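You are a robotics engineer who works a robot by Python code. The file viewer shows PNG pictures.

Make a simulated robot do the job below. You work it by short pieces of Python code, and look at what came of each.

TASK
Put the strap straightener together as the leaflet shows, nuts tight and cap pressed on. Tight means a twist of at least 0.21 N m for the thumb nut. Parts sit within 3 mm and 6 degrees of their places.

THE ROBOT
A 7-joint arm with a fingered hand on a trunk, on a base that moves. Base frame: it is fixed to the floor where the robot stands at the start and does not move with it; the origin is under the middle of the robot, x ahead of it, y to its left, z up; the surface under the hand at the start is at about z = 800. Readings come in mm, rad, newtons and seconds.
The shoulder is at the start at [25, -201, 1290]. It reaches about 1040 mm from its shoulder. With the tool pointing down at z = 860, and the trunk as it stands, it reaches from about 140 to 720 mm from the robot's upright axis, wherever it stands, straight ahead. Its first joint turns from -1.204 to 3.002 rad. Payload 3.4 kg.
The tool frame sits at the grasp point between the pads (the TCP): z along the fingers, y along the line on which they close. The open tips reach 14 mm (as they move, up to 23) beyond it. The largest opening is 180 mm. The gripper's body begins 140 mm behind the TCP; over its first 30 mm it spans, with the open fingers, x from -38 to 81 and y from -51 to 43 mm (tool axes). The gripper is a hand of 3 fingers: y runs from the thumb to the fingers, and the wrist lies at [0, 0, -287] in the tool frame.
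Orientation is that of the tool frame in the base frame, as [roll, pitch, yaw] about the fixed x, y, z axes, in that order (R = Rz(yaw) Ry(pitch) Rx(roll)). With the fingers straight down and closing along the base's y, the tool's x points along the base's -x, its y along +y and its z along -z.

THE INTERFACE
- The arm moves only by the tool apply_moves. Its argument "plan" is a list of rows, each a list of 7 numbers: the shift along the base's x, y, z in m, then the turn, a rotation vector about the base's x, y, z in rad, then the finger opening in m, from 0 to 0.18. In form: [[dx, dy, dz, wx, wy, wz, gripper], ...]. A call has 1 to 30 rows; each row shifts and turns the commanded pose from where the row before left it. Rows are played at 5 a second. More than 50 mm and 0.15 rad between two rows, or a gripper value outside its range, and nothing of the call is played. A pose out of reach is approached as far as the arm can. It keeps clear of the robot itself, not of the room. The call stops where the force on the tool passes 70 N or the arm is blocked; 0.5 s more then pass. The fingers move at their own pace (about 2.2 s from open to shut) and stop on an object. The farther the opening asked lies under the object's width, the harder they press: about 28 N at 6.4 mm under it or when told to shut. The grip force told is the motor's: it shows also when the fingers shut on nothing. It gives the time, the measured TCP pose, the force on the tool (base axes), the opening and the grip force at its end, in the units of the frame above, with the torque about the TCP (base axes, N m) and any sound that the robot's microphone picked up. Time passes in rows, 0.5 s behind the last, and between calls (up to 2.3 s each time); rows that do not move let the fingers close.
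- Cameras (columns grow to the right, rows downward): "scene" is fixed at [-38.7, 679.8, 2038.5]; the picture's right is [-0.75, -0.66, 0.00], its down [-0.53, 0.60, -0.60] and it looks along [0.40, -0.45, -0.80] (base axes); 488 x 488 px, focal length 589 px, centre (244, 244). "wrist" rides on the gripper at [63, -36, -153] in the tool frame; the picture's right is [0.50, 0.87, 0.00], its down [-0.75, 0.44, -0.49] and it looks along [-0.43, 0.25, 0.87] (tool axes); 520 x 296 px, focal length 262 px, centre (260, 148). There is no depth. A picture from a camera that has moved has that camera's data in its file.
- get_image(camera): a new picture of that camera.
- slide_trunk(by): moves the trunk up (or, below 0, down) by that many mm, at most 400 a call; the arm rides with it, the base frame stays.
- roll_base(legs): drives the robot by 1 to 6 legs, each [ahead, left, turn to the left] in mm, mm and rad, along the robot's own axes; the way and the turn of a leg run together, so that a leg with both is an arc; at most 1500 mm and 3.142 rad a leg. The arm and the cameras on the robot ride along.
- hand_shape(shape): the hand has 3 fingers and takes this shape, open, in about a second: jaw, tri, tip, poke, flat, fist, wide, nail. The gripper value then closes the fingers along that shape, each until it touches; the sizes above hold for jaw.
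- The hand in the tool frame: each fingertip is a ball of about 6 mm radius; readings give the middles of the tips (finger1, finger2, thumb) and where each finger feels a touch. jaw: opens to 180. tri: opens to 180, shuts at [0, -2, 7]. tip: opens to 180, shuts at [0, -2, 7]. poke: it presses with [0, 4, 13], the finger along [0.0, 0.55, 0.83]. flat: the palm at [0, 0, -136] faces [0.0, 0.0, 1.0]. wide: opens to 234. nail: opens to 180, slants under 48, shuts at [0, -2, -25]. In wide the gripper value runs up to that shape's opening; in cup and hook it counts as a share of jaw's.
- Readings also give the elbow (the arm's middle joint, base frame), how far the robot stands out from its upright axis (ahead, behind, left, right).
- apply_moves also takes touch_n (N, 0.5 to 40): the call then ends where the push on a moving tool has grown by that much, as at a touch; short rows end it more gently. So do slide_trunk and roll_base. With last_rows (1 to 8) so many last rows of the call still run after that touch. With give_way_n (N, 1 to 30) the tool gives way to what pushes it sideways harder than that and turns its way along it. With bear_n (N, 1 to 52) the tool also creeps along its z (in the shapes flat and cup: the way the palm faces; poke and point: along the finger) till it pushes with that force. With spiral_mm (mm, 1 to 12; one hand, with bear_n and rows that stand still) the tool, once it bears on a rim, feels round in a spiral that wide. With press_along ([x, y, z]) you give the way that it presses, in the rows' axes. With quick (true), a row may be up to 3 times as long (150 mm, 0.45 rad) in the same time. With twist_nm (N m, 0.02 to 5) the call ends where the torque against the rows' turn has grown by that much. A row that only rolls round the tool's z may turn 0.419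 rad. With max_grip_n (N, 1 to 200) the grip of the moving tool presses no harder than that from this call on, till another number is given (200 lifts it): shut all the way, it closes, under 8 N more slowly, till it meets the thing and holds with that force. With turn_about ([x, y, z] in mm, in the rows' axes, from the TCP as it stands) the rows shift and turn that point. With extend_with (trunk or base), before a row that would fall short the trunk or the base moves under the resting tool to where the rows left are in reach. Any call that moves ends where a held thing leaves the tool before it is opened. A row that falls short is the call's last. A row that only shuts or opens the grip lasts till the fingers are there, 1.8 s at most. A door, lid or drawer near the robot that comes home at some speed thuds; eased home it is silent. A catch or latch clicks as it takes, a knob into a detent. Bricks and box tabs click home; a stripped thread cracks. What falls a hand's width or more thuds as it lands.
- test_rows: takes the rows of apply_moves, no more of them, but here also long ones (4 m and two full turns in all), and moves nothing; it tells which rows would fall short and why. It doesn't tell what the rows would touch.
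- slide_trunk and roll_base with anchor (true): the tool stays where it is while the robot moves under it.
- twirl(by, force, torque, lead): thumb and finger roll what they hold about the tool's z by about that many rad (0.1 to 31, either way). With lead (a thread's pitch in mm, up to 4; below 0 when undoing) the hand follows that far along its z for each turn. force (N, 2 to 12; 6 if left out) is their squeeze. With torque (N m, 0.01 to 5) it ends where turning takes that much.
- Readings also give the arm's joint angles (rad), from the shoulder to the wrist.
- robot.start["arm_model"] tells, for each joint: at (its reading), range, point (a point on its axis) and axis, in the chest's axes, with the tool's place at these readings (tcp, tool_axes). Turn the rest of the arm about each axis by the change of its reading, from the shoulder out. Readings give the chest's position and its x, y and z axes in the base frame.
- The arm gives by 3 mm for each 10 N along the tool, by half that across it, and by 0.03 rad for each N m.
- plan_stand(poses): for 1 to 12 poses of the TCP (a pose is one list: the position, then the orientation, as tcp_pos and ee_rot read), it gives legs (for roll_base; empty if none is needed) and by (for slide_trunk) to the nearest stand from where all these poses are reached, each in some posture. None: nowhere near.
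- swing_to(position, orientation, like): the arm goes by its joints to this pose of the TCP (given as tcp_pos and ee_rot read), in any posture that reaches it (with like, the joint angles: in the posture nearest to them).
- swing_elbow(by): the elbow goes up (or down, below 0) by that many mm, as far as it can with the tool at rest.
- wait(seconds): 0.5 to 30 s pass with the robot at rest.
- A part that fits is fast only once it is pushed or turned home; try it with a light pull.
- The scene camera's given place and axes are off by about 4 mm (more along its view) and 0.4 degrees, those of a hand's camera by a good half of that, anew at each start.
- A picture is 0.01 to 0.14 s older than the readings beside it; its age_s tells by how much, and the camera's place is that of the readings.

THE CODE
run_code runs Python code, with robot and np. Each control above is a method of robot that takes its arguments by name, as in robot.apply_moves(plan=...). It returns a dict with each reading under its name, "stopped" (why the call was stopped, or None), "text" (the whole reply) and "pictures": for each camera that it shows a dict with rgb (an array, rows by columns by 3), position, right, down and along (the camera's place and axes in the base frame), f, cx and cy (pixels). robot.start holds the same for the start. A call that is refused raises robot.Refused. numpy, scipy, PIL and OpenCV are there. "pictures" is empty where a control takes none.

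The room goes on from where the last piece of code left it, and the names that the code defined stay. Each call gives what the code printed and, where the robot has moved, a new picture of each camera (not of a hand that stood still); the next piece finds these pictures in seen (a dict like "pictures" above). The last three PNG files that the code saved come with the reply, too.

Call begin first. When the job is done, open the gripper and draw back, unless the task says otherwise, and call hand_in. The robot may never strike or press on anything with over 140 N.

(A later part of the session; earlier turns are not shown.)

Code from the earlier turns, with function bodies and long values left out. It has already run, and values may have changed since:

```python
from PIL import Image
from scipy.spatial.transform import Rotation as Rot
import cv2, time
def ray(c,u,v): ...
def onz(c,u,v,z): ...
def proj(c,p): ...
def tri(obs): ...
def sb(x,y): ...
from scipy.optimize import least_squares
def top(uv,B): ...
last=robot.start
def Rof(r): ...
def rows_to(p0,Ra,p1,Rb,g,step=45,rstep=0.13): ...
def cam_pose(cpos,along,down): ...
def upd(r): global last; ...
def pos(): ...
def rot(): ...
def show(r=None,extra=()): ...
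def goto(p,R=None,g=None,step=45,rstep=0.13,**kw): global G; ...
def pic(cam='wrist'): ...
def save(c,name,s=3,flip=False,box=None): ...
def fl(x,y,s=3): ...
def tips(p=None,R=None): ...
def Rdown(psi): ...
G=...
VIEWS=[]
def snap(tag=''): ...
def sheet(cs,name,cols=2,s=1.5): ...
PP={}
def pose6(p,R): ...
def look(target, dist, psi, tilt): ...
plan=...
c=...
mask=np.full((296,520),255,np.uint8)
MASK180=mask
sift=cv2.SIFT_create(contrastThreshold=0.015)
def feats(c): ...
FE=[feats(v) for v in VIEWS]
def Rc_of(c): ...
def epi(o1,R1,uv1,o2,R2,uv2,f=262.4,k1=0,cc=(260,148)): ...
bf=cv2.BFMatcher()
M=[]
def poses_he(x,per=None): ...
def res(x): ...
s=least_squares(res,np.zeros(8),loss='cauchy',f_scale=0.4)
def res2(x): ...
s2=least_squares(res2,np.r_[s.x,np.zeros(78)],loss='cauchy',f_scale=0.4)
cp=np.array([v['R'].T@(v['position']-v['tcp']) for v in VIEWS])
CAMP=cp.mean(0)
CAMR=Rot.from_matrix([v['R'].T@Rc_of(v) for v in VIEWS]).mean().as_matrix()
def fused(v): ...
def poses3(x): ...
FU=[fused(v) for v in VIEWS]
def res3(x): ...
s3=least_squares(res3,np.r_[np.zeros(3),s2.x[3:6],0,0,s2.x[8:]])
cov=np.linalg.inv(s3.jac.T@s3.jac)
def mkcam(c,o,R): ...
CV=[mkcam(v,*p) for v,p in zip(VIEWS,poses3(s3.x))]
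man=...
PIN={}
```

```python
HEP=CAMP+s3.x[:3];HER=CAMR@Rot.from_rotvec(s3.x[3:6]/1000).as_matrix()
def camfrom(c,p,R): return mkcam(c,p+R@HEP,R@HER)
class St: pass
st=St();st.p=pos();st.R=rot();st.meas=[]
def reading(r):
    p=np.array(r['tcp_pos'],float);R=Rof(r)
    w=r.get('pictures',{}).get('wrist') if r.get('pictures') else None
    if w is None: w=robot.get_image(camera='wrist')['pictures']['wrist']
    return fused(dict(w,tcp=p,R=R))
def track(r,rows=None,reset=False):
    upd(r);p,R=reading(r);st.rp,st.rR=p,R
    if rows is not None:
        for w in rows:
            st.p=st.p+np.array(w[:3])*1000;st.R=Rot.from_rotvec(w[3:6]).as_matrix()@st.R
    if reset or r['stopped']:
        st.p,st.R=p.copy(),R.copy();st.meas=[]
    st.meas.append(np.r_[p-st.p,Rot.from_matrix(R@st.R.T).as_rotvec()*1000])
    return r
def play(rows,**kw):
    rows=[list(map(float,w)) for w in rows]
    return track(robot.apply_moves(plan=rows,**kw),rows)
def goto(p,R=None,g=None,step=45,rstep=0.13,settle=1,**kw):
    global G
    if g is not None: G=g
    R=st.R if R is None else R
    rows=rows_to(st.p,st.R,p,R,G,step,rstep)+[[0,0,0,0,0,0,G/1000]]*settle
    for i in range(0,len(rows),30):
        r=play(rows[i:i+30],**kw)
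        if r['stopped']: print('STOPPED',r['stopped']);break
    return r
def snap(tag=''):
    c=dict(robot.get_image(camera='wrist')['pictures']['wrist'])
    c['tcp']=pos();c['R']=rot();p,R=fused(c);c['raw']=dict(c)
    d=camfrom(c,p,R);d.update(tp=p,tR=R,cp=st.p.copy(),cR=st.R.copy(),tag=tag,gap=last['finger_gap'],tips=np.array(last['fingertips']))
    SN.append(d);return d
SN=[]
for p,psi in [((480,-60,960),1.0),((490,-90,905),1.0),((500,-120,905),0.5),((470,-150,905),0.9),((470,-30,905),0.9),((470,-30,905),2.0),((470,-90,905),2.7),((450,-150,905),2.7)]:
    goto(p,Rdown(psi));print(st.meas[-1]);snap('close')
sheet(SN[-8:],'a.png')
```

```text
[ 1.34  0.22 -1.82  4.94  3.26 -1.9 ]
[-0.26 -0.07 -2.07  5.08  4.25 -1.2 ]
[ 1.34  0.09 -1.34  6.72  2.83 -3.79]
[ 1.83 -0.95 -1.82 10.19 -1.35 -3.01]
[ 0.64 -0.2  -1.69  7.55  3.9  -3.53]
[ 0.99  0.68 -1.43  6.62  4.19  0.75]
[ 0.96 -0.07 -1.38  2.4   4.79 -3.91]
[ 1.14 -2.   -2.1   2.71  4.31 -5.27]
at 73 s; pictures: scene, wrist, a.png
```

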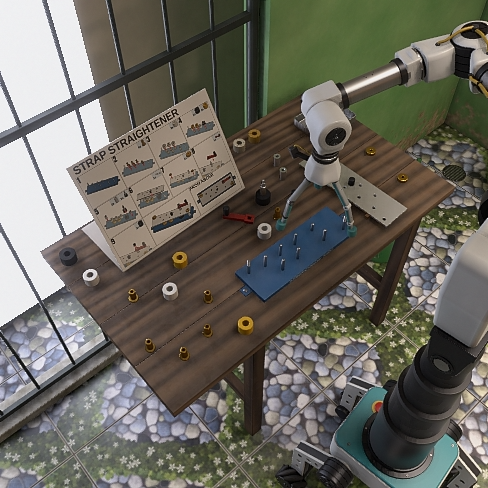

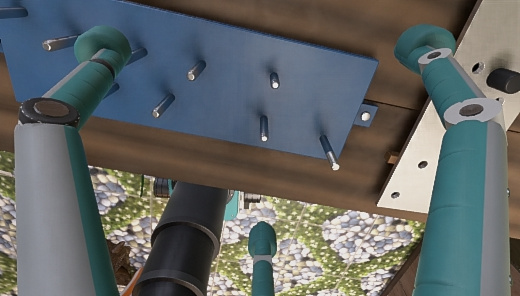

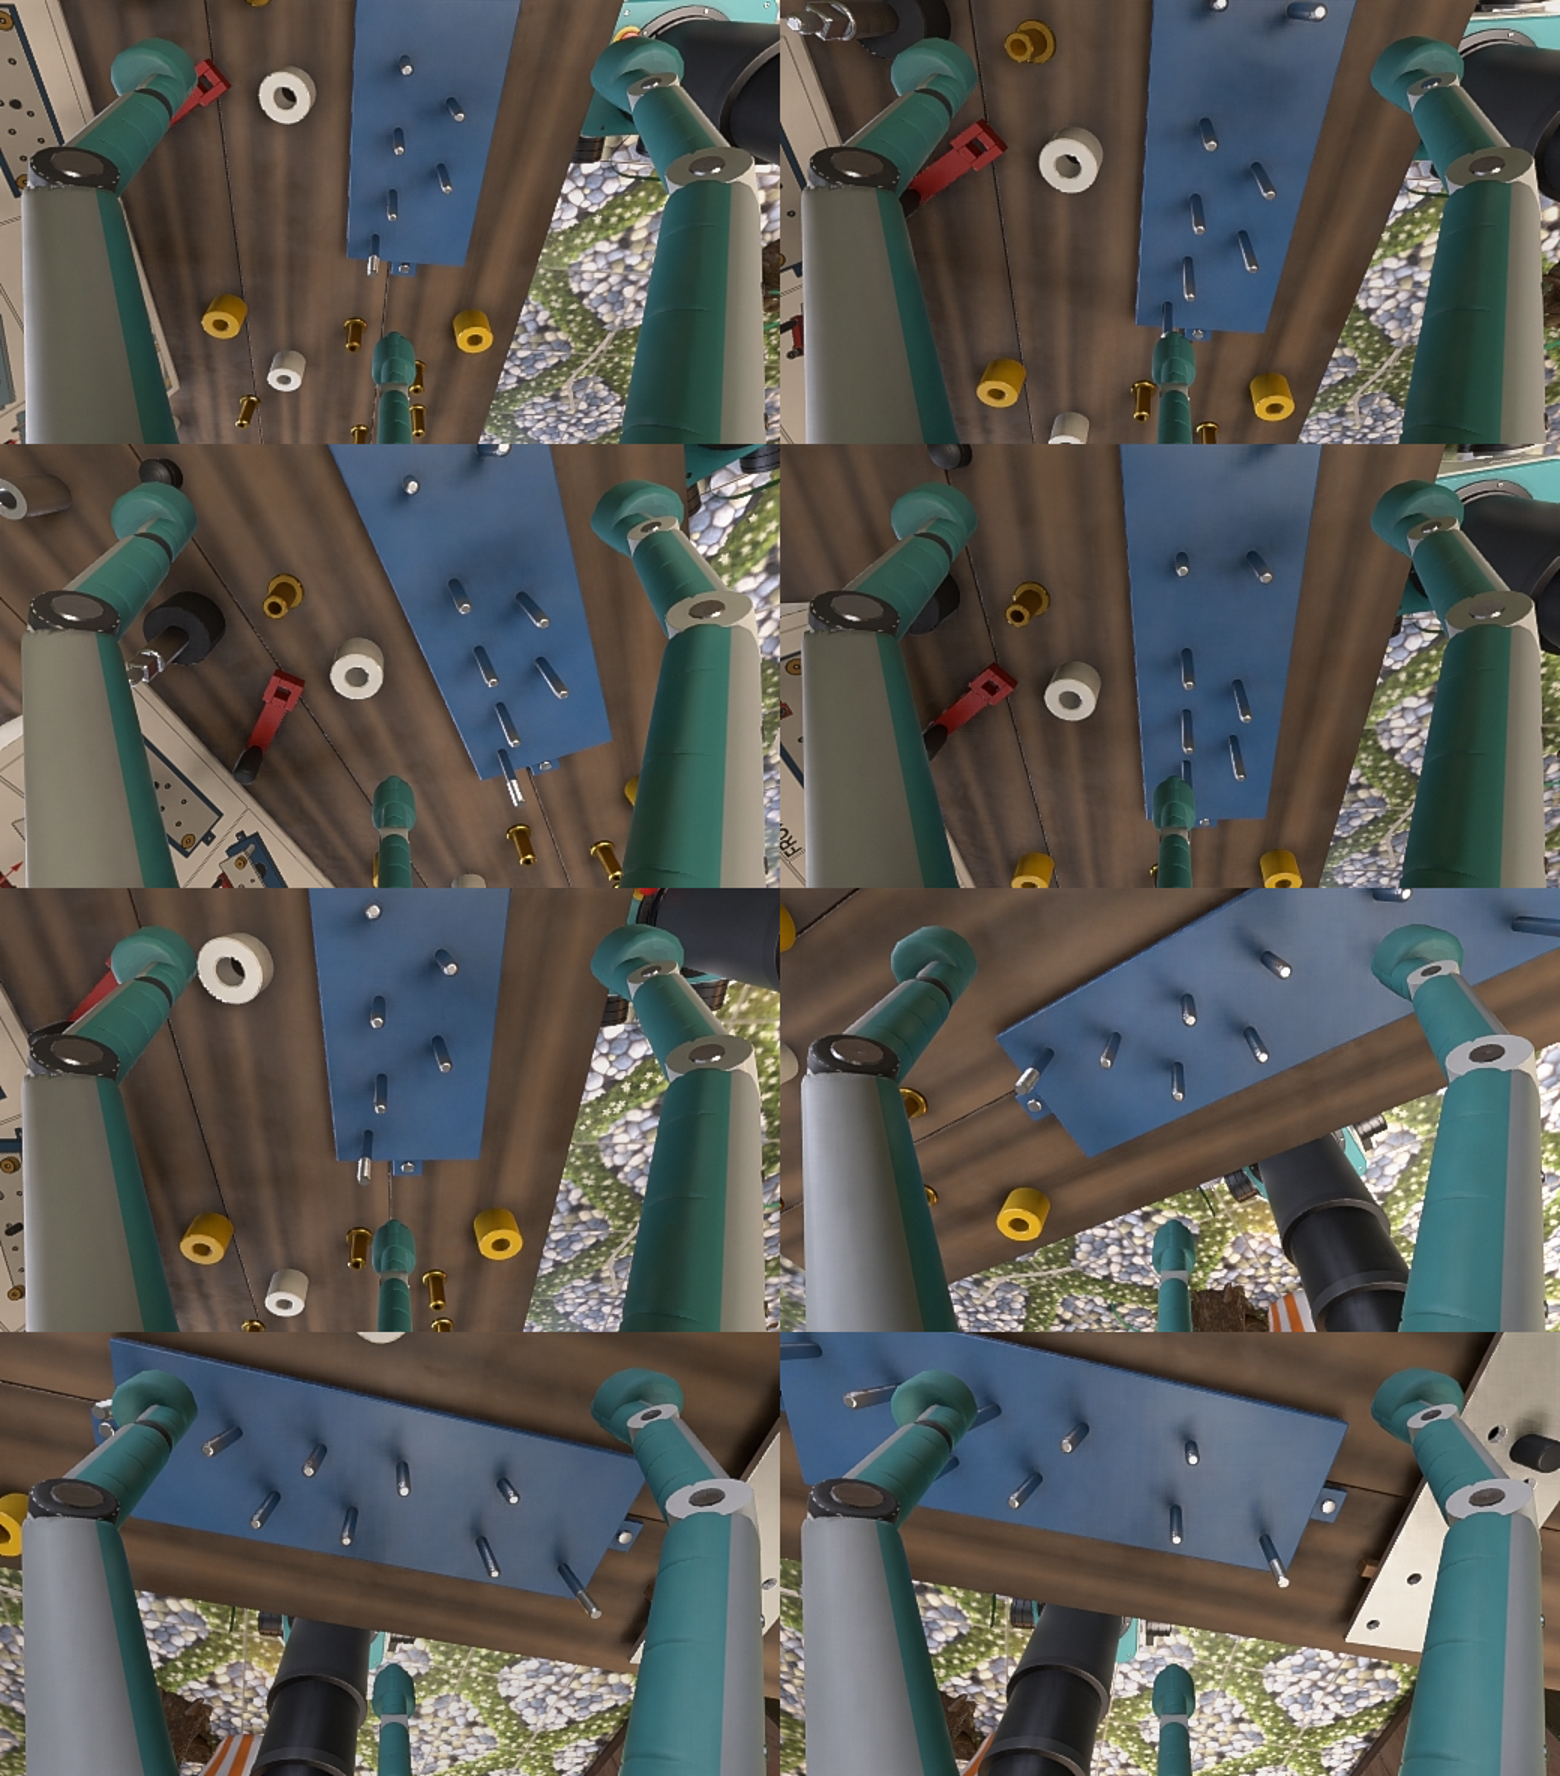

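```python
m=np.mean(st.meas[-6:],0);st.p=st.p+m[:3];st.R=Rot.from_rotvec(m[3:]/1000).as_matrix()@st.R;st.meas=[]
from PIL import ImageDraw
def circ(c,r,n=48):
    t=np.linspace(0,2*np.pi,n,endpoint=False);return np.array(c,float)+r*np.c_[np.cos(t),np.sin(t),0*t]
def crop(c,P3,half=20,s=10,curves=(),gain=1.0,uv=None):
    u,v=proj(c,P3) if uv is None else uv
    x0,y0=int(round(u-half)),int(round(v-half))
    im=Image.fromarray(np.clip(c['rgb']*float(gain),0,255).astype('uint8')).crop((x0,y0,x0+2*half,y0+2*half)).resize((2*half*s,2*half*s),Image.BICUBIC)
    d=ImageDraw.Draw(im)
    for cu in curves:
        q=(proj(c,cu)-[x0,y0])*s
        for a in q: d.ellipse([a[0]-1,a[1]-1,a[0]+1,a[1]+1],fill=(255,0,255))
    return im
def grid(ims,name,cols=4):
    w,h=ims[0].size;rows=(len(ims)+cols-1)//cols
    o=Image.new('RGB',(w*cols,h*rows))
    for i,m in enumerate(ims): o.paste(m,(w*(i%cols),h*(i//cols)))
    o.save(name)
ims=[]
for i,n in [(1,'W3'),(2,'Y2'),(3,'D'),(3,'K'),(4,'W2'),(4,'S1'),(5,'S1'),(5,'W1'),(6,'S2'),(7,'S2'),(7,'K'),(7,'D')]:
    ims.append(crop(SN[i],PIN[n]-[0,0,10],20,10,[circ(PIN[n],3,16)]))
grid(ims,'a.png')
ims=[crop(SN[i],p-[0,0,12],28,7) for i,p in [(1,PP['bF']),(2,PP['bF']),(3,PP['bF']),(4,PP['bC']),(1,PP['wC']),(2,PP['wC']),(3,PP['wC']),(4,PP['wC']),(2,PP['drv']-[0,0,20]),(2,PP['crH']),(3,PP['crH']),(5,PP['yB'])]]
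grid(ims,'b.png')
```

```text
at 73 s; pictures: a.png, b.png
```

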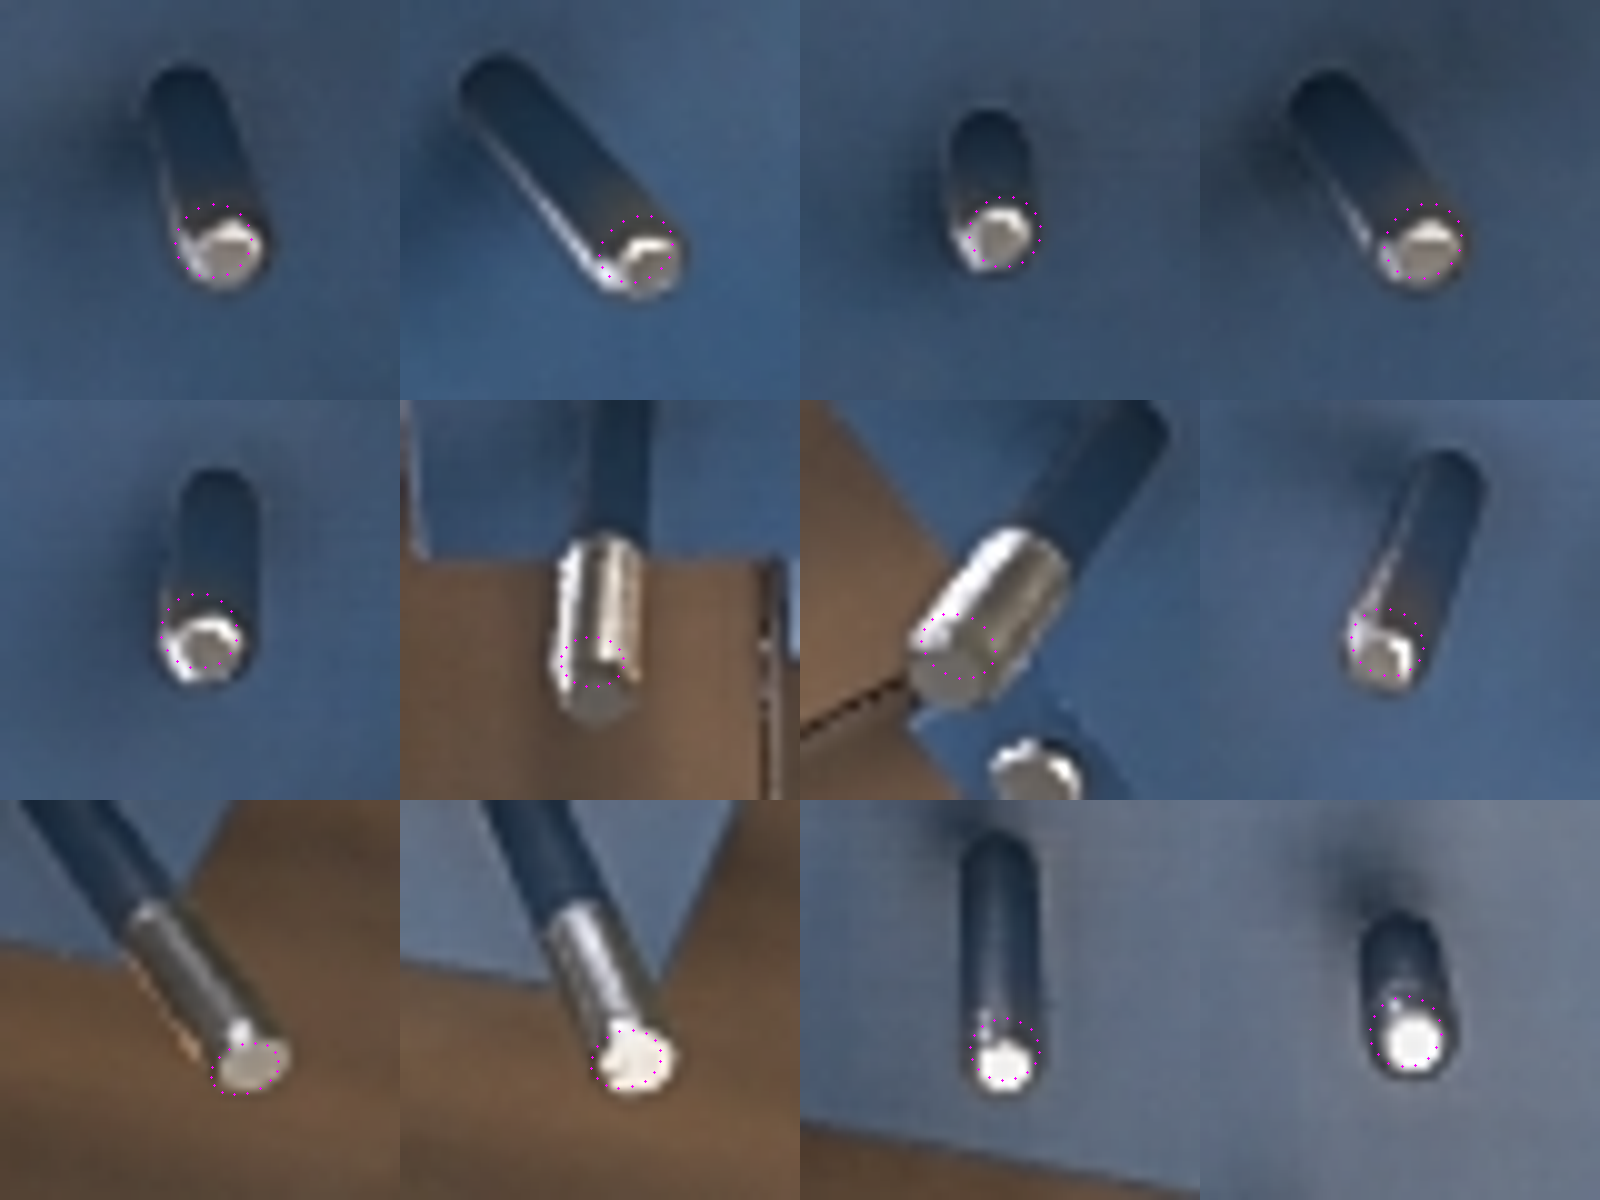

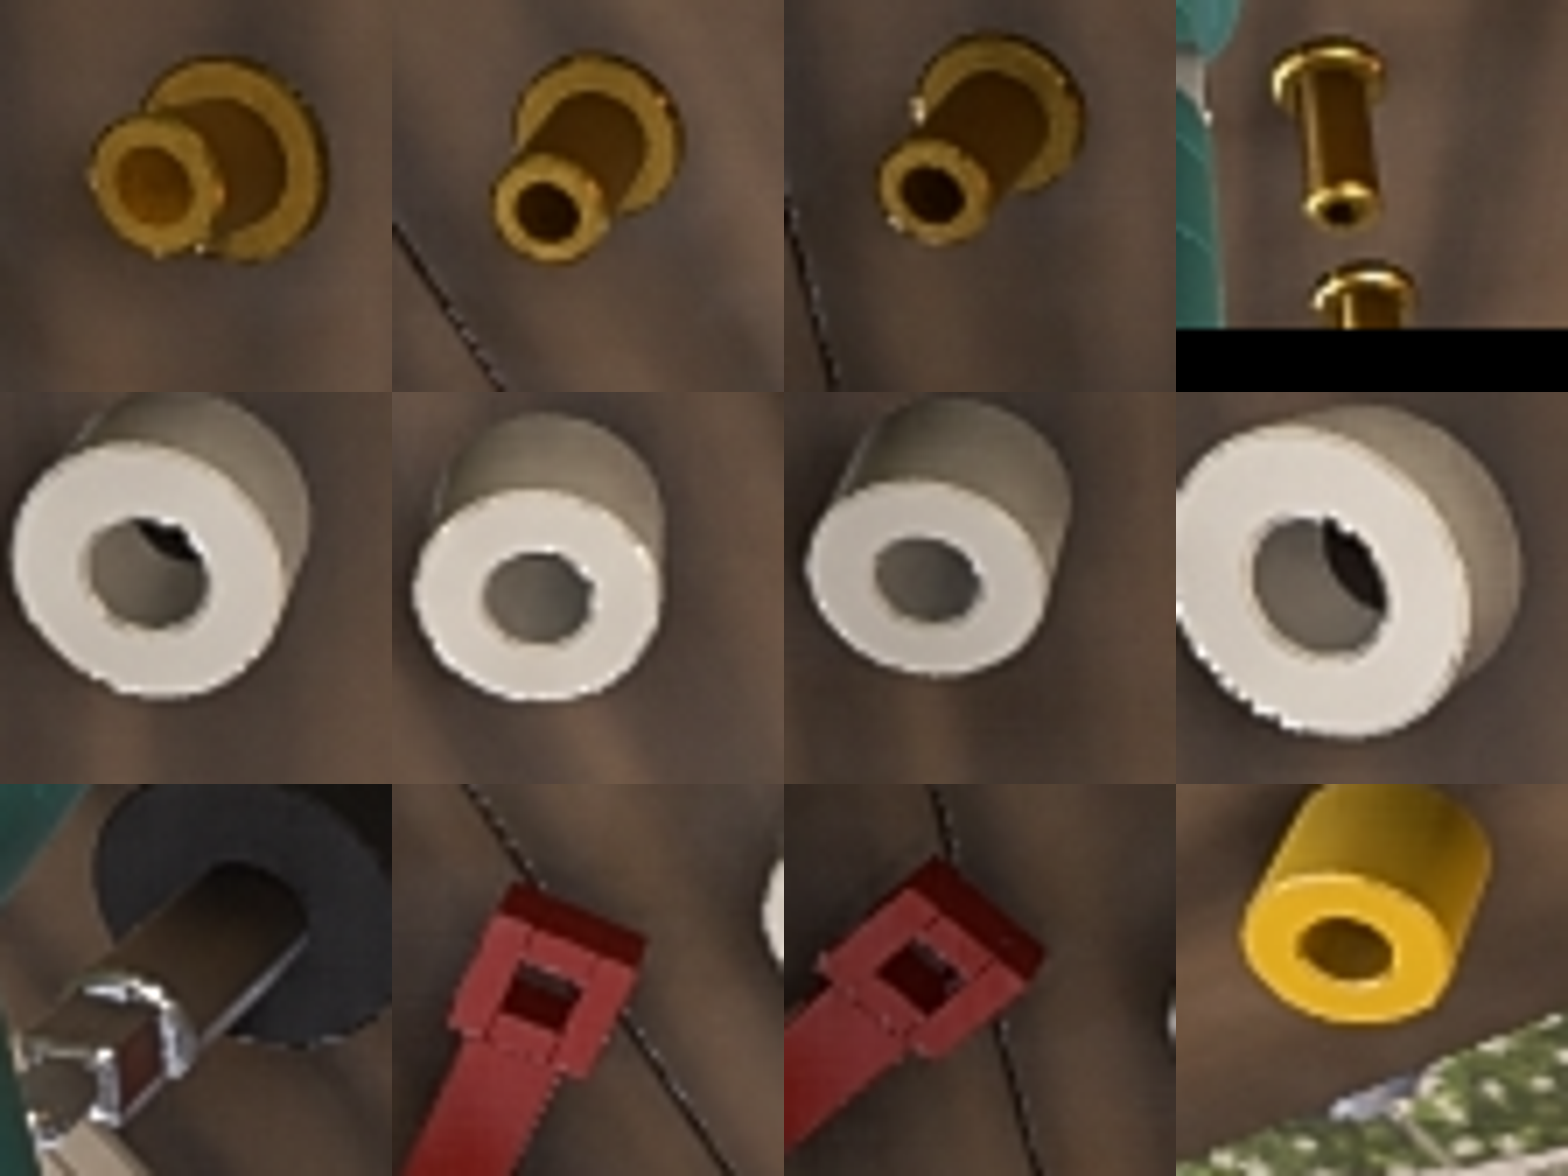

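```python
from scipy.ndimage import map_coordinates, gaussian_filter1d
def measure(img,uv,nn,w=2.5,sig=None):
    s=np.arange(-w-1,w+1.01,0.25);tt=np.stack([-nn[:,1],nn[:,0]],1)
    prof=0
    for a in(-0.6,0,0.6):
        q=uv[:,None,:]+s[None,:,None]*nn[:,None,:]+a*tt[:,None,:]-0.5
        prof=prof+np.stack([map_coordinates(img[...,k],[q[...,1],q[...,0]],order=1,mode='nearest') for k in range(img.shape[2])],-1)/3
    g=np.linalg.norm(gaussian_filter1d(prof,2.0,axis=1,order=1,mode='nearest'),axis=2)*4
    sc=g*np.exp(-0.5*(s/(sig or w))**2);sc[:,:4]=0;sc[:,-4:]=0
    ismax=np.zeros_like(g,bool);ismax[:,1:-1]=(g[:,1:-1]>=g[:,:-2])&(g[:,1:-1]>=g[:,2:])
    sc=sc*ismax
    k=np.clip(sc.argmax(1),1,len(s)-2);i=np.arange(len(k))
    a,b,c=g[i,k-1],g[i,k],g[i,k+1]
    d=np.clip(0.5*(a-c)/np.minimum(a-2*b+c,-1e-6),-1,1)
    return s[k]+0.25*d,b*(sc.max(1)>0)
# an edge element: function(params dict)->(N,3) points ; tangent (N,3)
def az(cam,x,y): return np.arctan2(cam['position'][1]-y,cam['position'][0]-x)
def E_arc(f,a0,a1,n,q,wt=1):
    t=np.linspace(a0,a1,n,endpoint=False)+(a1-a0)/n/2;cs_=np.c_[np.cos(t),np.sin(t),0*t]
    def fn(q):
        x,y,z,r=f(q);return np.array([x,y,z])+r*cs_
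    return fn,np.c_[-np.sin(t),np.cos(t),0*t],wt
def E_sil(f,cam,n,q,wt=1):
    x,y,z0,z1,r=f(q);a=az(cam,x,y);D=np.hypot(cam['position'][0]-x,cam['position'][1]-y)
    b=np.arccos(min(1,r/max(D,1e-6)));t=np.repeat([a+b,a-b],n);h=np.tile((np.arange(n)+.5)/n,2)
    def fn(q):
        x,y,z0,z1,r=f(q);return np.c_[x+r*np.cos(t),y+r*np.sin(t),z0+(z1-z0)*h]
    return fn,np.tile([0,0,1.],(2*n,1)),wt*(D>2*r)
def E_line(f,n,q,wt=1):
    h=((np.arange(n)+.5)/n)[:,None];a,b=f(q);T=np.tile((b-a)/np.linalg.norm(b-a),(n,1))
    def fn(q):
        a,b=f(q);return a+(b-a)*h
    return fn,T,wt
def fmask(c):
    if c.get('gap',180)>170 and not c.get('nomask'): return MASK180
    h=cv2.cvtColor(c['rgb'],cv2.COLOR_RGB2HSV);m=((h[...,0]>72)&(h[...,0]<96)&(h[...,1]>70)).astype('uint8')
    m=cv2.morphologyEx(m,cv2.MORPH_OPEN,np.ones((2,2),'uint8'))
    return 255*(1-cv2.dilate(m,np.ones((5,5),'uint8')))
def pert(c,d):
    R=np.stack([c['right'],c['down'],c['along']],1);dR=Rot.from_rotvec(np.asarray(d[3:])/1000).as_matrix()
    tp=c['position']-R@HER.T@HEP
    return mkcam(c,tp+d[:3]+dR@(c['position']-tp),dR@R)
def fit(cams,model,q0,free,prior={},pose=None,ws=(4,2.5,1.5,1.5),gmin=4,sd=0.35,verbose=True):
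    q=dict(q0);n=len(free);D=np.zeros((len(cams),6))
    imgs=[c['rgb'].astype(float) for c in cams];masks=[fmask(c) for c in cams]
    for w in ws:
        data=[]
        for i,c0 in enumerate(cams):
            c=pert(c0,D[i]);els=model(q,c)
            if not els: data.append(None);continue
            Pn=np.vstack([e[0](q) for e in els]);T=np.vstack([e[1] for e in els]);W=np.concatenate([np.ones(len(e[1]))*e[2] for e in els])
            uv=proj(c,Pn);t=proj(c,Pn+0.1*T)-uv;t/=np.linalg.norm(t,axis=1,keepdims=True)+1e-12;nn=np.c_[t[:,1],-t[:,0]]
            H_,W_=masks[i].shape
            ok=(uv[:,0]>3)&(uv[:,0]<W_-3)&(uv[:,1]>3)&(uv[:,1]<H_-3)&(W>0)&((Pn-c['position'])@c['along']>30)
            ok[ok]=masks[i][uv[ok,1].astype(int),uv[ok,0].astype(int)]>0
            if not ok.any(): data.append(None);continue
            s,g=measure(imgs[i],uv[ok],nn[ok],w);good=g>gmin
            idx=np.where(ok)[0][good]
            data.append((els,idx,(uv[ok]+s[:,None]*nn[ok])[good],nn[idx],W[idx]*np.sqrt(np.minimum(1,g[good]/15))))
        for it in range(4):
            N=n+(6*len(cams) if pose is not None else 0);A=np.zeros((N,N));b=np.zeros(N);allr=[]
            for i,dt in enumerate(data):
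                if dt is None or len(dt[1])==0: continue
                els,idx,tg,nn,W=dt;c=pert(cams[i],D[i])
                pts=lambda q:np.vstack([e[0](q) for e in els])[idx]
                P0=pts(q);r0=((proj(c,P0)-tg)*nn).sum(1);J=[];cols=list(range(n))
                for k in free:
                    q2=dict(q);h=1e-4 if k.startswith('a_') else 0.01;q2[k]+=h
                    J.append((((proj(c,pts(q2))-tg)*nn).sum(1)-r0)/h)
                if pose is not None:
                    for k in range(6):
                        d=D[i].copy();d[k]+=0.01;J.append((((proj(pert(cams[i],d),P0)-tg)*nn).sum(1)-r0)/0.01)
                    cols+=list(range(n+6*i,n+6*i+6))
                J=np.array(J).T;wt=W**2/sd**2/(1+(r0/max(0.4,w/4))**2)
                A[np.ix_(cols,cols)]+=J.T@(J*wt[:,None]);b[cols]-=J.T@(r0*wt);allr.append(r0)
            for j,k in enumerate(free):
                s_=prior.get(k,0.3 if k.startswith('a_') else 10);A[j,j]+=1/s_**2;b[j]-=(q[k]-q0[k])/s_**2
            if pose is not None:
                pw=np.tile(1/np.array([pose[0]]*3+[pose[1]]*3)**2,len(cams));A[n:,n:]+=np.diag(pw);b[n:]-=pw*D.ravel()
            dx=np.linalg.solve(A,b)
            for j,k in enumerate(free): q[k]+=dx[j]
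            if pose is not None: D+=dx[n:].reshape(-1,6)
    sdv=np.sqrt(np.diag(np.linalg.inv(A)));allr=np.concatenate(allr) if allr else np.zeros(0)
    if verbose: print(' '.join(f'{k}={q[k]:.{4 if k.startswith("a_") else 2}f}±{sdv[j]:.2f}' for j,k in enumerate(free)),'| n',len(allr),'med',np.round(np.median(np.abs(allr)),2))
    return q,[pert(c,d) for c,d in zip(cams,D)],D
def m_roller(q,c,k,t='ro'):
    x,y=q[k+'x'],q[k+'y'];a=az(c,x,y);X,Y,Z=k+'x',k+'y',k+'z'
    return [E_arc(lambda q:(q[X],q[Y],q[Z]+q[t+'H'],q[t+'R']),0,2*np.pi,36,q),E_arc(lambda q:(q[X],q[Y],q[Z]+q[t+'H'],q[t+'B']),0,2*np.pi,18,q),
            E_arc(lambda q:(q[X],q[Y],q[Z],q[t+'R']),a-1.2,a+1.2,10,q,0.5)]
def m_bush(q,c,k):
    x,y=q[k+'x'],q[k+'y'];a=az(c,x,y);X,Y,Z=k+'x',k+'y',k+'z'
    return [E_arc(lambda q:(q[X],q[Y],q[Z]+q['buH'],q['buR']),0,2*np.pi,20,q),E_arc(lambda q:(q[X],q[Y],q[Z]+q['buH'],q['buB']),0,2*np.pi,14,q),
            E_arc(lambda q:(q[X],q[Y],q[Z]+q['buFH'],q['buF']),a-1.9,a+1.9,18,q,0.7)]
def bpt(q,u,v,z):
    ca,sa=np.cos(q['a_b']),np.sin(q['a_b']);return np.array([q['bx']+u*ca-v*sa,q['by']+u*sa+v*ca,z])
def m_base(q,c):
    els=[]
    for (u0,v0,u1,v1,nu,nv,n) in [(-1,1,1,1,0,1,60),(-1,-1,1,-1,0,-1,60),(1,.35,1,1,1,0,10),(1,-1,1,-.35,1,0,10),(-1,.35,-1,1,-1,0,10),(-1,-1,-1,-.35,-1,0,10)]:
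        mid=bpt(q,(u0+u1)/2*q['bL'],(v0+v1)/2*q['bW'],q['bz']);no=bpt(q,nu,nv,0)-bpt(q,0,0,0)
        d=(c['position']-mid)@no;zk='bz' if d<0 else 'tz'
        els.append(E_line(lambda q,u0=u0,v0=v0,u1=u1,v1=v1,zk=zk:(bpt(q,u0*q['bL'],v0*q['bW'],q[zk]),bpt(q,u1*q['bL'],v1*q['bW'],q[zk])),n,q,0.6 if d<0 else 0.3))
    return els
def pxy(q,k): return tuple(bpt(q,q[k+'u'],q[k+'v'],0)[:2])
def m_pin(q,c,k):
    zk={'D':'dz','S1':'sz','S2':'sz'}.get(k,'pz');a=az(c,*pxy(q,k))
    els=[E_arc(lambda q:(*pxy(q,k),q['bz'],q['pR']),a-1.2,a+1.2,5,q)]
    if k[0]=='S':
        els+=[E_sil(lambda q:(*pxy(q,k),q['sz']-13,q['sz']-1,q['sR']),c,5,q),E_arc(lambda q:(*pxy(q,k),q['sz'],q['sR']),a+np.pi-1.3,a+np.pi+1.3,6,q),E_sil(lambda q:(*pxy(q,k),q['bz']+1,q['sz']-20,q['pR']),c,6,q)]
    else:
        els+=[E_sil(lambda q:(*pxy(q,k),q['bz']+1,q[zk]-5,q['pR']),c,8 if k!='D' else 4,q),E_arc(lambda q:(*pxy(q,k),q[zk],q['pT']),0,2*np.pi,10,q,0.5)]
    return els
c1,_=tri([(CV[7],576/1.5,219/1.5),(CV[8],1253/1.5-520,61/1.5),(CV[11],273/1.5,975/1.5-592)])
c2,_=tri([(CV[7],552/1.5,345/1.5),(CV[8],1350/1.5-520,135/1.5),(CV[11],380/1.5,913/1.5-592)])
c3,_=tri([(CV[7],177/1.5,263/1.5),(CV[8],1103/1.5-520,435/1.5),(CV[11],566/1.5,1246/1.5-592)])
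print(c1,c2,c3)
u=(c2-c3)[:2];Q=dict(bx=(c1[0]+c3[0])/2,by=(c1[1]+c3[1])/2,a_b=np.arctan2(u[1],u[0]),bL=np.linalg.norm(u)/2,bW=np.linalg.norm((c1-c2)[:2])/2,bz=822,tz=814,pz=855,dz=839,sz=866,pR=3.8,sR=4,pT=2.7)
for k in PIN:
    d=PIN[k][:2]-[Q['bx'],Q['by']];ca,sa=np.cos(Q['a_b']),np.sin(Q['a_b']);Q[k+'u']=d[0]*ca+d[1]*sa;Q[k+'v']=-d[0]*sa+d[1]*ca
pw,_=tri([(CV[7],376/1.5,118/1.5),(CV[8],1070/1.5-520,192/1.5),(CV[9],262/1.5,594/1.5-296),(CV[11],328/1.5,1198/1.5-592)])
pb,_=tri([(CV[7],463/1.5,105/1.5),(CV[8],1099/1.5-520,110/1.5),(CV[9],272/1.5,525/1.5-296),(CV[11],265/1.5,1139/1.5-592)])
print(pw,pb)
Q.update(wCx=pw[0],wCy=pw[1],wCz=814,roH=pw[2]-814,roR=16,roB=7,bFx=pb[0],bFy=pb[1],bFz=814,buH=pb[2]-814,buR=6.5,buB=4.3,buF=11,buFH=3)
def m_all(q,c):
    return m_base(q,c)+sum([m_pin(q,c,k) for k in PIN],[])+m_roller(q,c,'wC')+m_bush(q,c,'bF')
CAL=CV+SN[:8]
t0=time.time()
Q,CAL2,D=fit(CAL,m_all,Q,[k for k in Q if k not in('bFz',)],pose=(0.45,0.9));print(time.time()-t0);print(D)
```

```text
[ 484.25 -260.42  797.97] [ 385.93 -229.32  842.47] [420.52  96.81 793.39]
[556.36 -76.59 824.85] [ 568.67 -146.34  831.91]
bx=453.05±0.11 by=-83.90±0.14 a_b=-1.7074±0.00 bL=164.35±0.18 bW=54.48±0.06 bz=814.00±0.32 tz=813.58±0.57 pz=856.31±0.28 dz=841.55±0.40 sz=867.77±0.28 pR=3.59±0.01 sR=3.26±0.03 pT=2.34±0.02 S1u=-139.31±0.17 S1v=29.26±0.06 W1u=-94.31±0.13 W1v=17.68±0.05 W2u=-42.33±0.09 W2v=17.78±0.04 W3u=9.61±0.08 W3v=17.87±0.04 Y1u=-68.21±0.11 Y1v=-19.23±0.05 Y2u=-16.32±0.08 Y2v=-19.08±0.04 Du=75.40±0.11 Dv=21.01±0.05 Ku=75.46±0.11 Kv=-22.19±0.05 S2u=140.38±0.16 S2v=-30.50±0.06 wCx=556.35±0.13 wCy=-76.82±0.12 wCz=826.23±0.37 roH=0.01±0.21 roR=18.01±0.03 roB=7.95±0.03 bFx=568.54±0.14 bFy=-146.55±0.11 buH=18.38±0.31 buR=4.13±0.03 buB=4.13±0.03 buF=7.39±0.06 buFH=-9.35±0.40 | n 8882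 med 0.18
23.948458194732666
[[-0.32  0.14  0.2  -0.04  0.48 -0.01]
 [ 0.76  0.04 -0.72 -0.13 -0.11 -0.37]
 [ 0.39 -0.14  0.   -0.56  0.18 -0.14]
 [ 0.52 -0.13 -0.21  0.02  0.21  0.9 ]
 [ 0.05  0.08  0.36  0.5   0.76  0.1 ]
 [ 0.04  0.05  0.17  0.13  0.77  0.27]
 [-0.2  -0.28  0.11 -0.42 -0.13  1.13]
 [ 0.1   0.08 -0.09 -0.24  0.76 -0.13]
 [ 0.2   0.08  0.1  -0.38  0.85 -0.08]
 [ 0.17 -0.19 -0.6  -0.24 -0.62  0.66]
 [-0.25  0.13 -0.18 -0.28 -0.03 -0.06]
 [ 0.04 -0.11 -0.07 -0.65  0.6   0.17]
 [ 0.17  0.22 -0.24 -0.51 -0.08 -0.  ]
 [-0.44 -0.42  0.21 -0.46  0.34 -0.67]
 [ 0.77 -0.29  0.04 -0.35  0.07 -0.17]
 [-0.13  0.02 -0.62 -0.61  0.33  0.  ]
 [-0.66  0.5  -0.06 -0.62  0.42 -0.18]
 [ 0.17 -0.69  0.26 -0.57  0.18  0.42]
 [-0.29  0.07  0.44 -1.14  0.18 -0.56]
 [-0.55  0.34  1.05 -0.29  0.52 -0.53]
 [-0.52  0.53 -0.14 -0.87  0.55 -0.52]]
at 73 s; pictures: none, as the robot has not moved
```

```python
Q.update(tz=804,wCz=804,roH=22,roR=18,roB=8,bFz=804,buH=28,buR=7,buB=4.1,buF=12,buFH=3,sR=4)
Q,CAL2,D=fit(CAL,m_all,Q,[k for k in Q if k not in('bFz',)],pose=(0.45,0.9))
def overlay(c,model,q,P3,half=25,s=8,gain=1.0):
    return crop(c,P3,half,s,[e[0](q) for e in model(q,c) if e[2]>0],gain)
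ims=[]
for i,P3 in [(14,(568,-146,818)),(15,(568,-146,818)),(14,(556,-77,818)),(16,(556,-77,818)),(17,(*pxy(Q,'S1'),845)),(18,(*pxy(Q,'S1'),845)),(20,(*pxy(Q,'S2'),845)),(19,(*pxy(Q,'S2'),845)),(20,(*pxy(Q,'K'),835)),(15,(*pxy(Q,'Y2'),835)),(20,bpt(Q,164,54,814)),(18,bpt(Q,-164,54,814))]:
    ims.append(overlay(CAL2[i],m_all,Q,np.array(P3)))
grid(ims,'a.png')
```

```text
bx=453.01±0.11 by=-84.14±0.13 a_b=-1.7074±0.00 bL=164.12±0.17 bW=54.48±0.06 bz=814.01±0.32 tz=813.50±0.57 pz=856.30±0.28 dz=841.59±0.40 sz=867.89±0.28 pR=3.59±0.01 sR=3.20±0.03 pT=2.34±0.02 S1u=-139.54±0.16 S1v=29.24±0.06 W1u=-94.54±0.11 W1v=17.68±0.05 W2u=-42.57±0.07 W2v=17.79±0.04 W3u=9.37±0.06 W3v=17.88±0.04 Y1u=-68.45±0.09 Y1v=-19.23±0.05 Y2u=-16.55±0.06 Y2v=-19.07±0.04 Du=75.15±0.10 Dv=21.02±0.05 Ku=75.23±0.10 Kv=-22.19±0.05 S2u=140.13±0.15 S2v=-30.49±0.06 wCx=556.35±0.13 wCy=-76.82±0.12 wCz=801.30±0.41 roH=24.94±0.25 roR=18.01±0.03 roB=7.95±0.03 bFx=568.55±0.14 bFy=-146.46±0.11 buH=28.01±0.31 buR=6.83±0.03 buB=4.12±0.03 buF=11.06±0.06 buFH=-0.85±0.40 | n 9035 med 0.18
at 73 s; pictures: a.png
```

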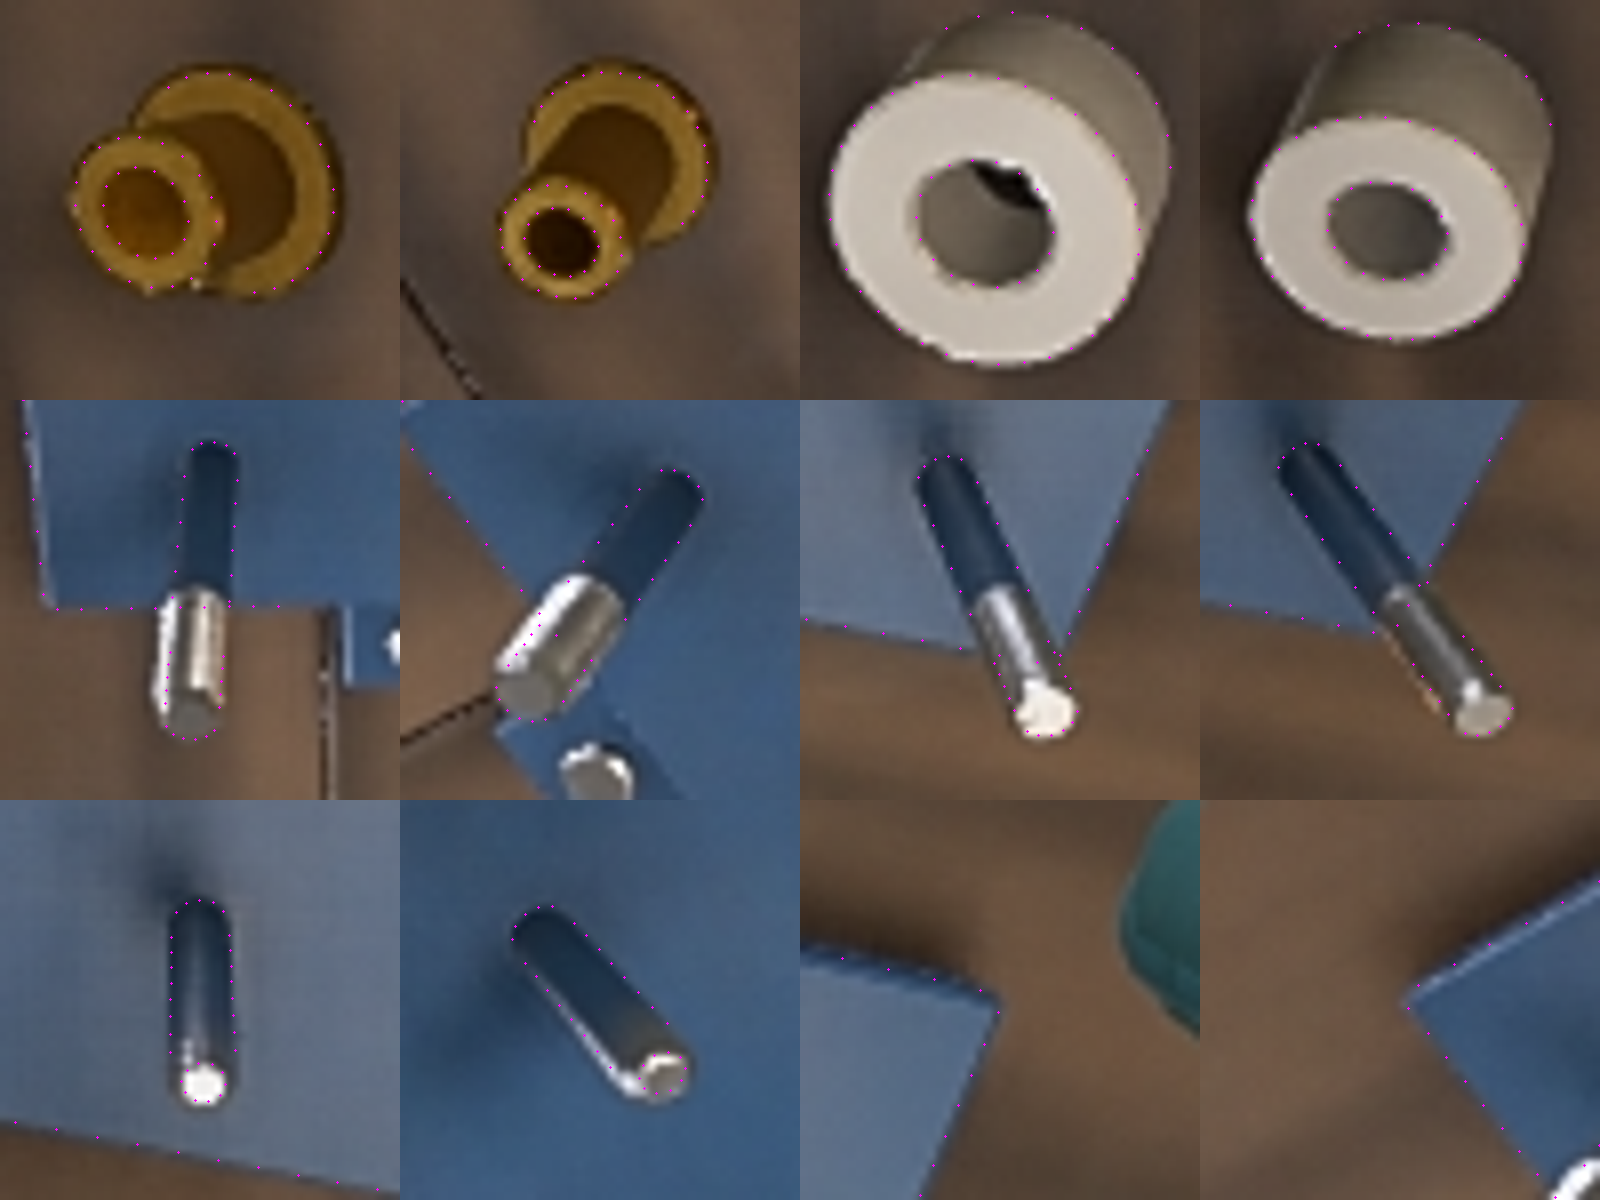

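```python
Dt=np.array([np.r_[(np.stack([c['right'],c['down'],c['along']],1)@HER.T).T@d[:3],(np.stack([c['right'],c['down'],c['along']],1)@HER.T).T@d[3:]] for c,d in zip(CAL,D)])
print(Dt.mean(0),Dt[13:].mean(0))
goto((450,-100,1000),Rdown(1.8))
# hold the hand so that the scene camera sees it from the side
goto((430,0,1050),Rdown(1.8))
def shape(s):
    global G
    r=track(robot.hand_shape(shape=s));G=r['finger_gap'];return r
def grip(g,n=1,**kw):
    global G
    G=g;return play([[0,0,0,0,0,0,g/1000]]*n,**kw)
ims=[];sc=[];FG={}
for s_ in('jaw','tri','tip','nail'):
    shape(s_);grip(14,2);show(extra=['fingertips']);c=snap(s_);FG[s_]=c
    ims.append(c);sc.append(crop(pic('scene'),pos()+[0,0,50],45,5))
sheet(ims,'a.png');grid(sc,'b.png')
```

```text
[ 0.03 -0.09 -0.   -0.04  0.23 -0.04] [-0.07 -0.04 -0.13 -0.19  0.44  0.28]
t 82.4 stop None tcp [428.9, -0.1, 1050.5] rot [3.137, -0.003, -1.342] F [-0.8, 0.0, -0.3] T [0.01, 0.02, 0.02] gap 13.0 gf 0.1 ('fingertips', [[10.8, 6.1, 6.9], [-10.9, 7.0, 6.6], [-0.1, -13.4, 6.8]])
t 86.2 stop None tcp [428.9, -0.1, 1050.5] rot [3.137, -0.002, -1.339] F [0.3, 1.3, -0.3] T [0.01, 0.0, 0.04] gap 13.0 gf 0.1 ('fingertips', [[10.8, 7.5, 7.0], [-12.5, 7.3, 6.4], [-0.5, -13.1, 8.0]])
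t 89.9 stop None tcp [428.9, -0.1, 1050.5] rot [3.137, -0.002, -1.339] F [-1.0, 0.9, -0.3] T [-0.01, 0.03, 0.0] gap 13.9 gf 0.1 ('fingertips', [[8.9, 5.5, 5.9], [-7.7, 4.7, 6.5], [-0.1, -9.8, 6.2]])
t 93.8 stop None tcp [428.9, -0.1, 1050.5] rot [3.137, -0.002, -1.339] F [0.2, -0.3, -1.0] T [-0.02, 0.02, -0.01] gap 14.4 gf 0.0 ('fingertips', [[11.2, 6.0, -25.1], [-10.5, 5.6, -25.0], [0.4, -12.9, -24.9]])
at 94 s; pictures: scene, wrist, a.png, b.png
```

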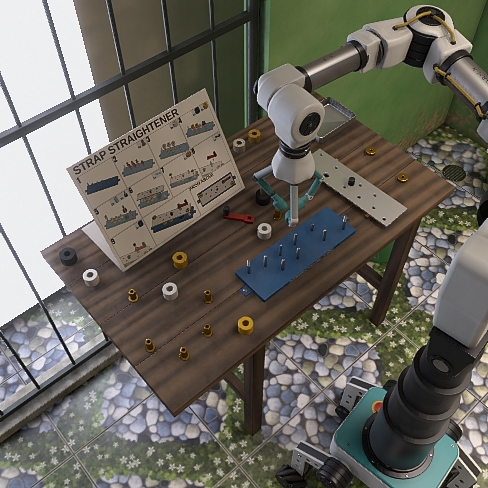

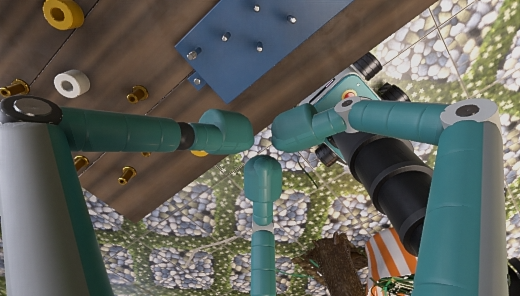

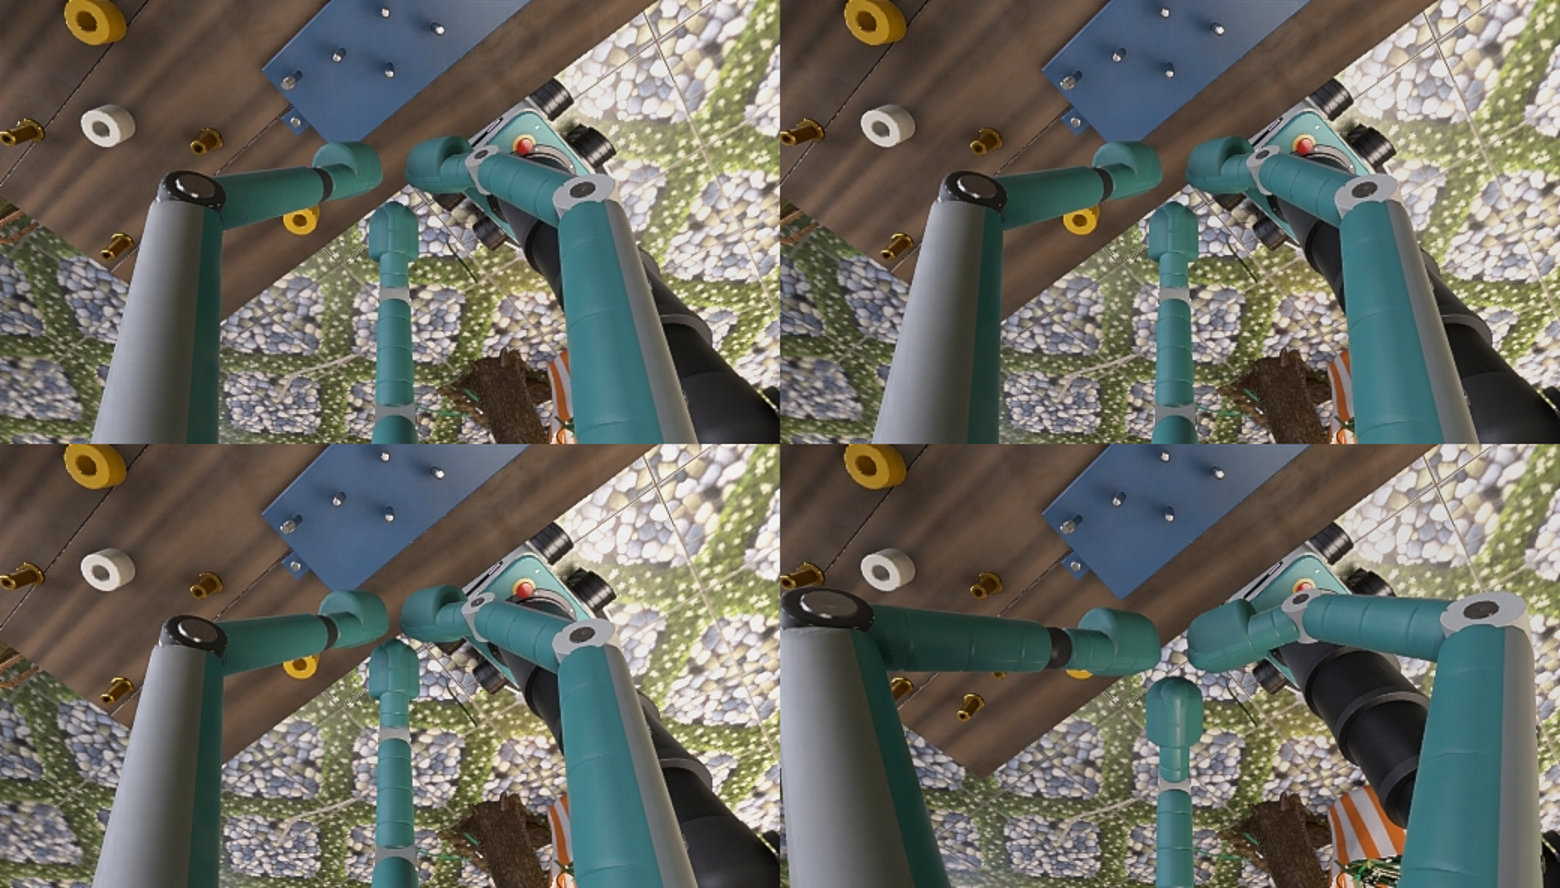

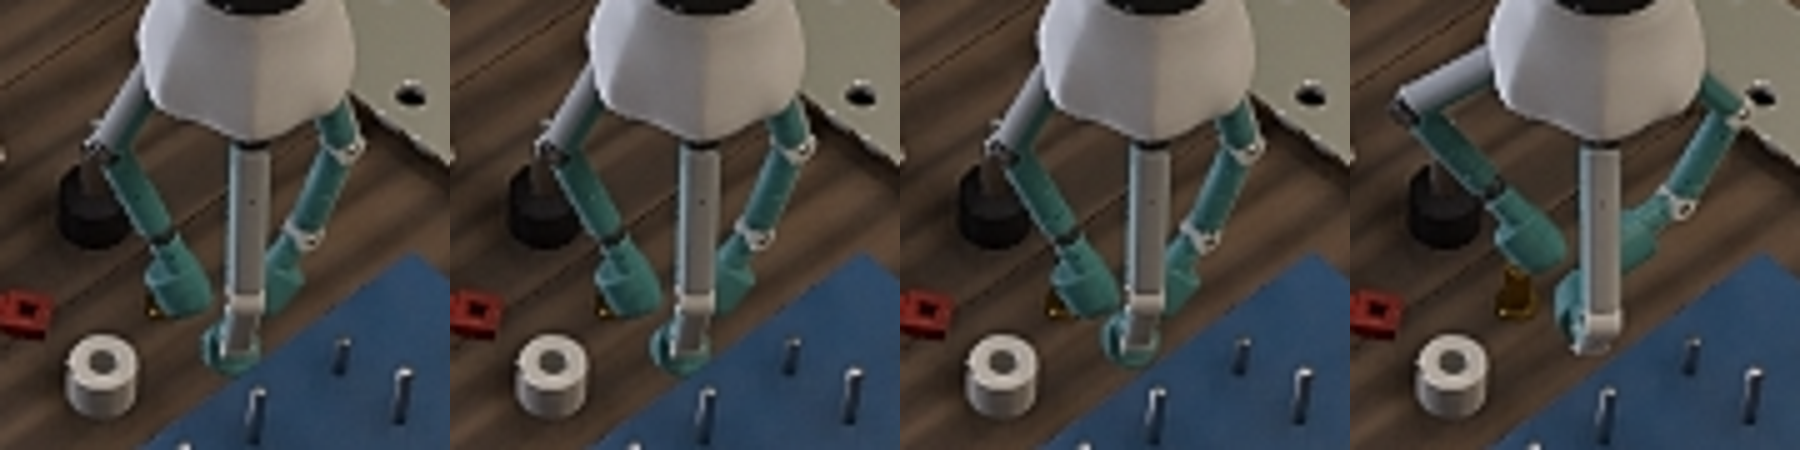

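```python
TC=dict(position=HEP,right=HER[:,0],down=HER[:,1],along=HER[:,2],f=262.4,cx=260.,cy=148.)
def toolcam(c): return dict(TC,rgb=c['rgb'])
FD=[np.array([np.cos(a),np.sin(a),0]) for a in np.radians([30,150,270])]
def fingerview(c,name):
    tc=toolcam(c);x0,y0,x1,y1=150,70,380,230;s=7
    im=Image.fromarray(c['rgb']).crop((x0,y0,x1,y1)).resize(((x1-x0)*s,(y1-y0)*s),Image.BICUBIC);d=ImageDraw.Draw(im)
    for fd in (FD[0],FD[2]):
        for r in range(0,61,10):
            for z in range(-40,21,10):
                a=(proj(tc,fd*r+[0,0,z])-[x0,y0])*s
                d.ellipse([a[0]-2,a[1]-2,a[0]+2,a[1]+2],fill=(255,255,0))
                if r in(0,30,60) or z==20: d.text((a[0]+3,a[1]),f'{r},{z}',fill=(255,255,0))
    for t in c['tips']:
        a=(proj(tc,t)-[x0,y0])*s;rr=6*262.4/((t-HEP)@HER[:,2])*s
        d.ellipse([a[0]-rr,a[1]-rr,a[0]+rr,a[1]+rr],outline=(255,0,255))
    im.save(name)
fingerview(FG['jaw'],'a.png')
```

```text
at 94 s; pictures: a.png
```

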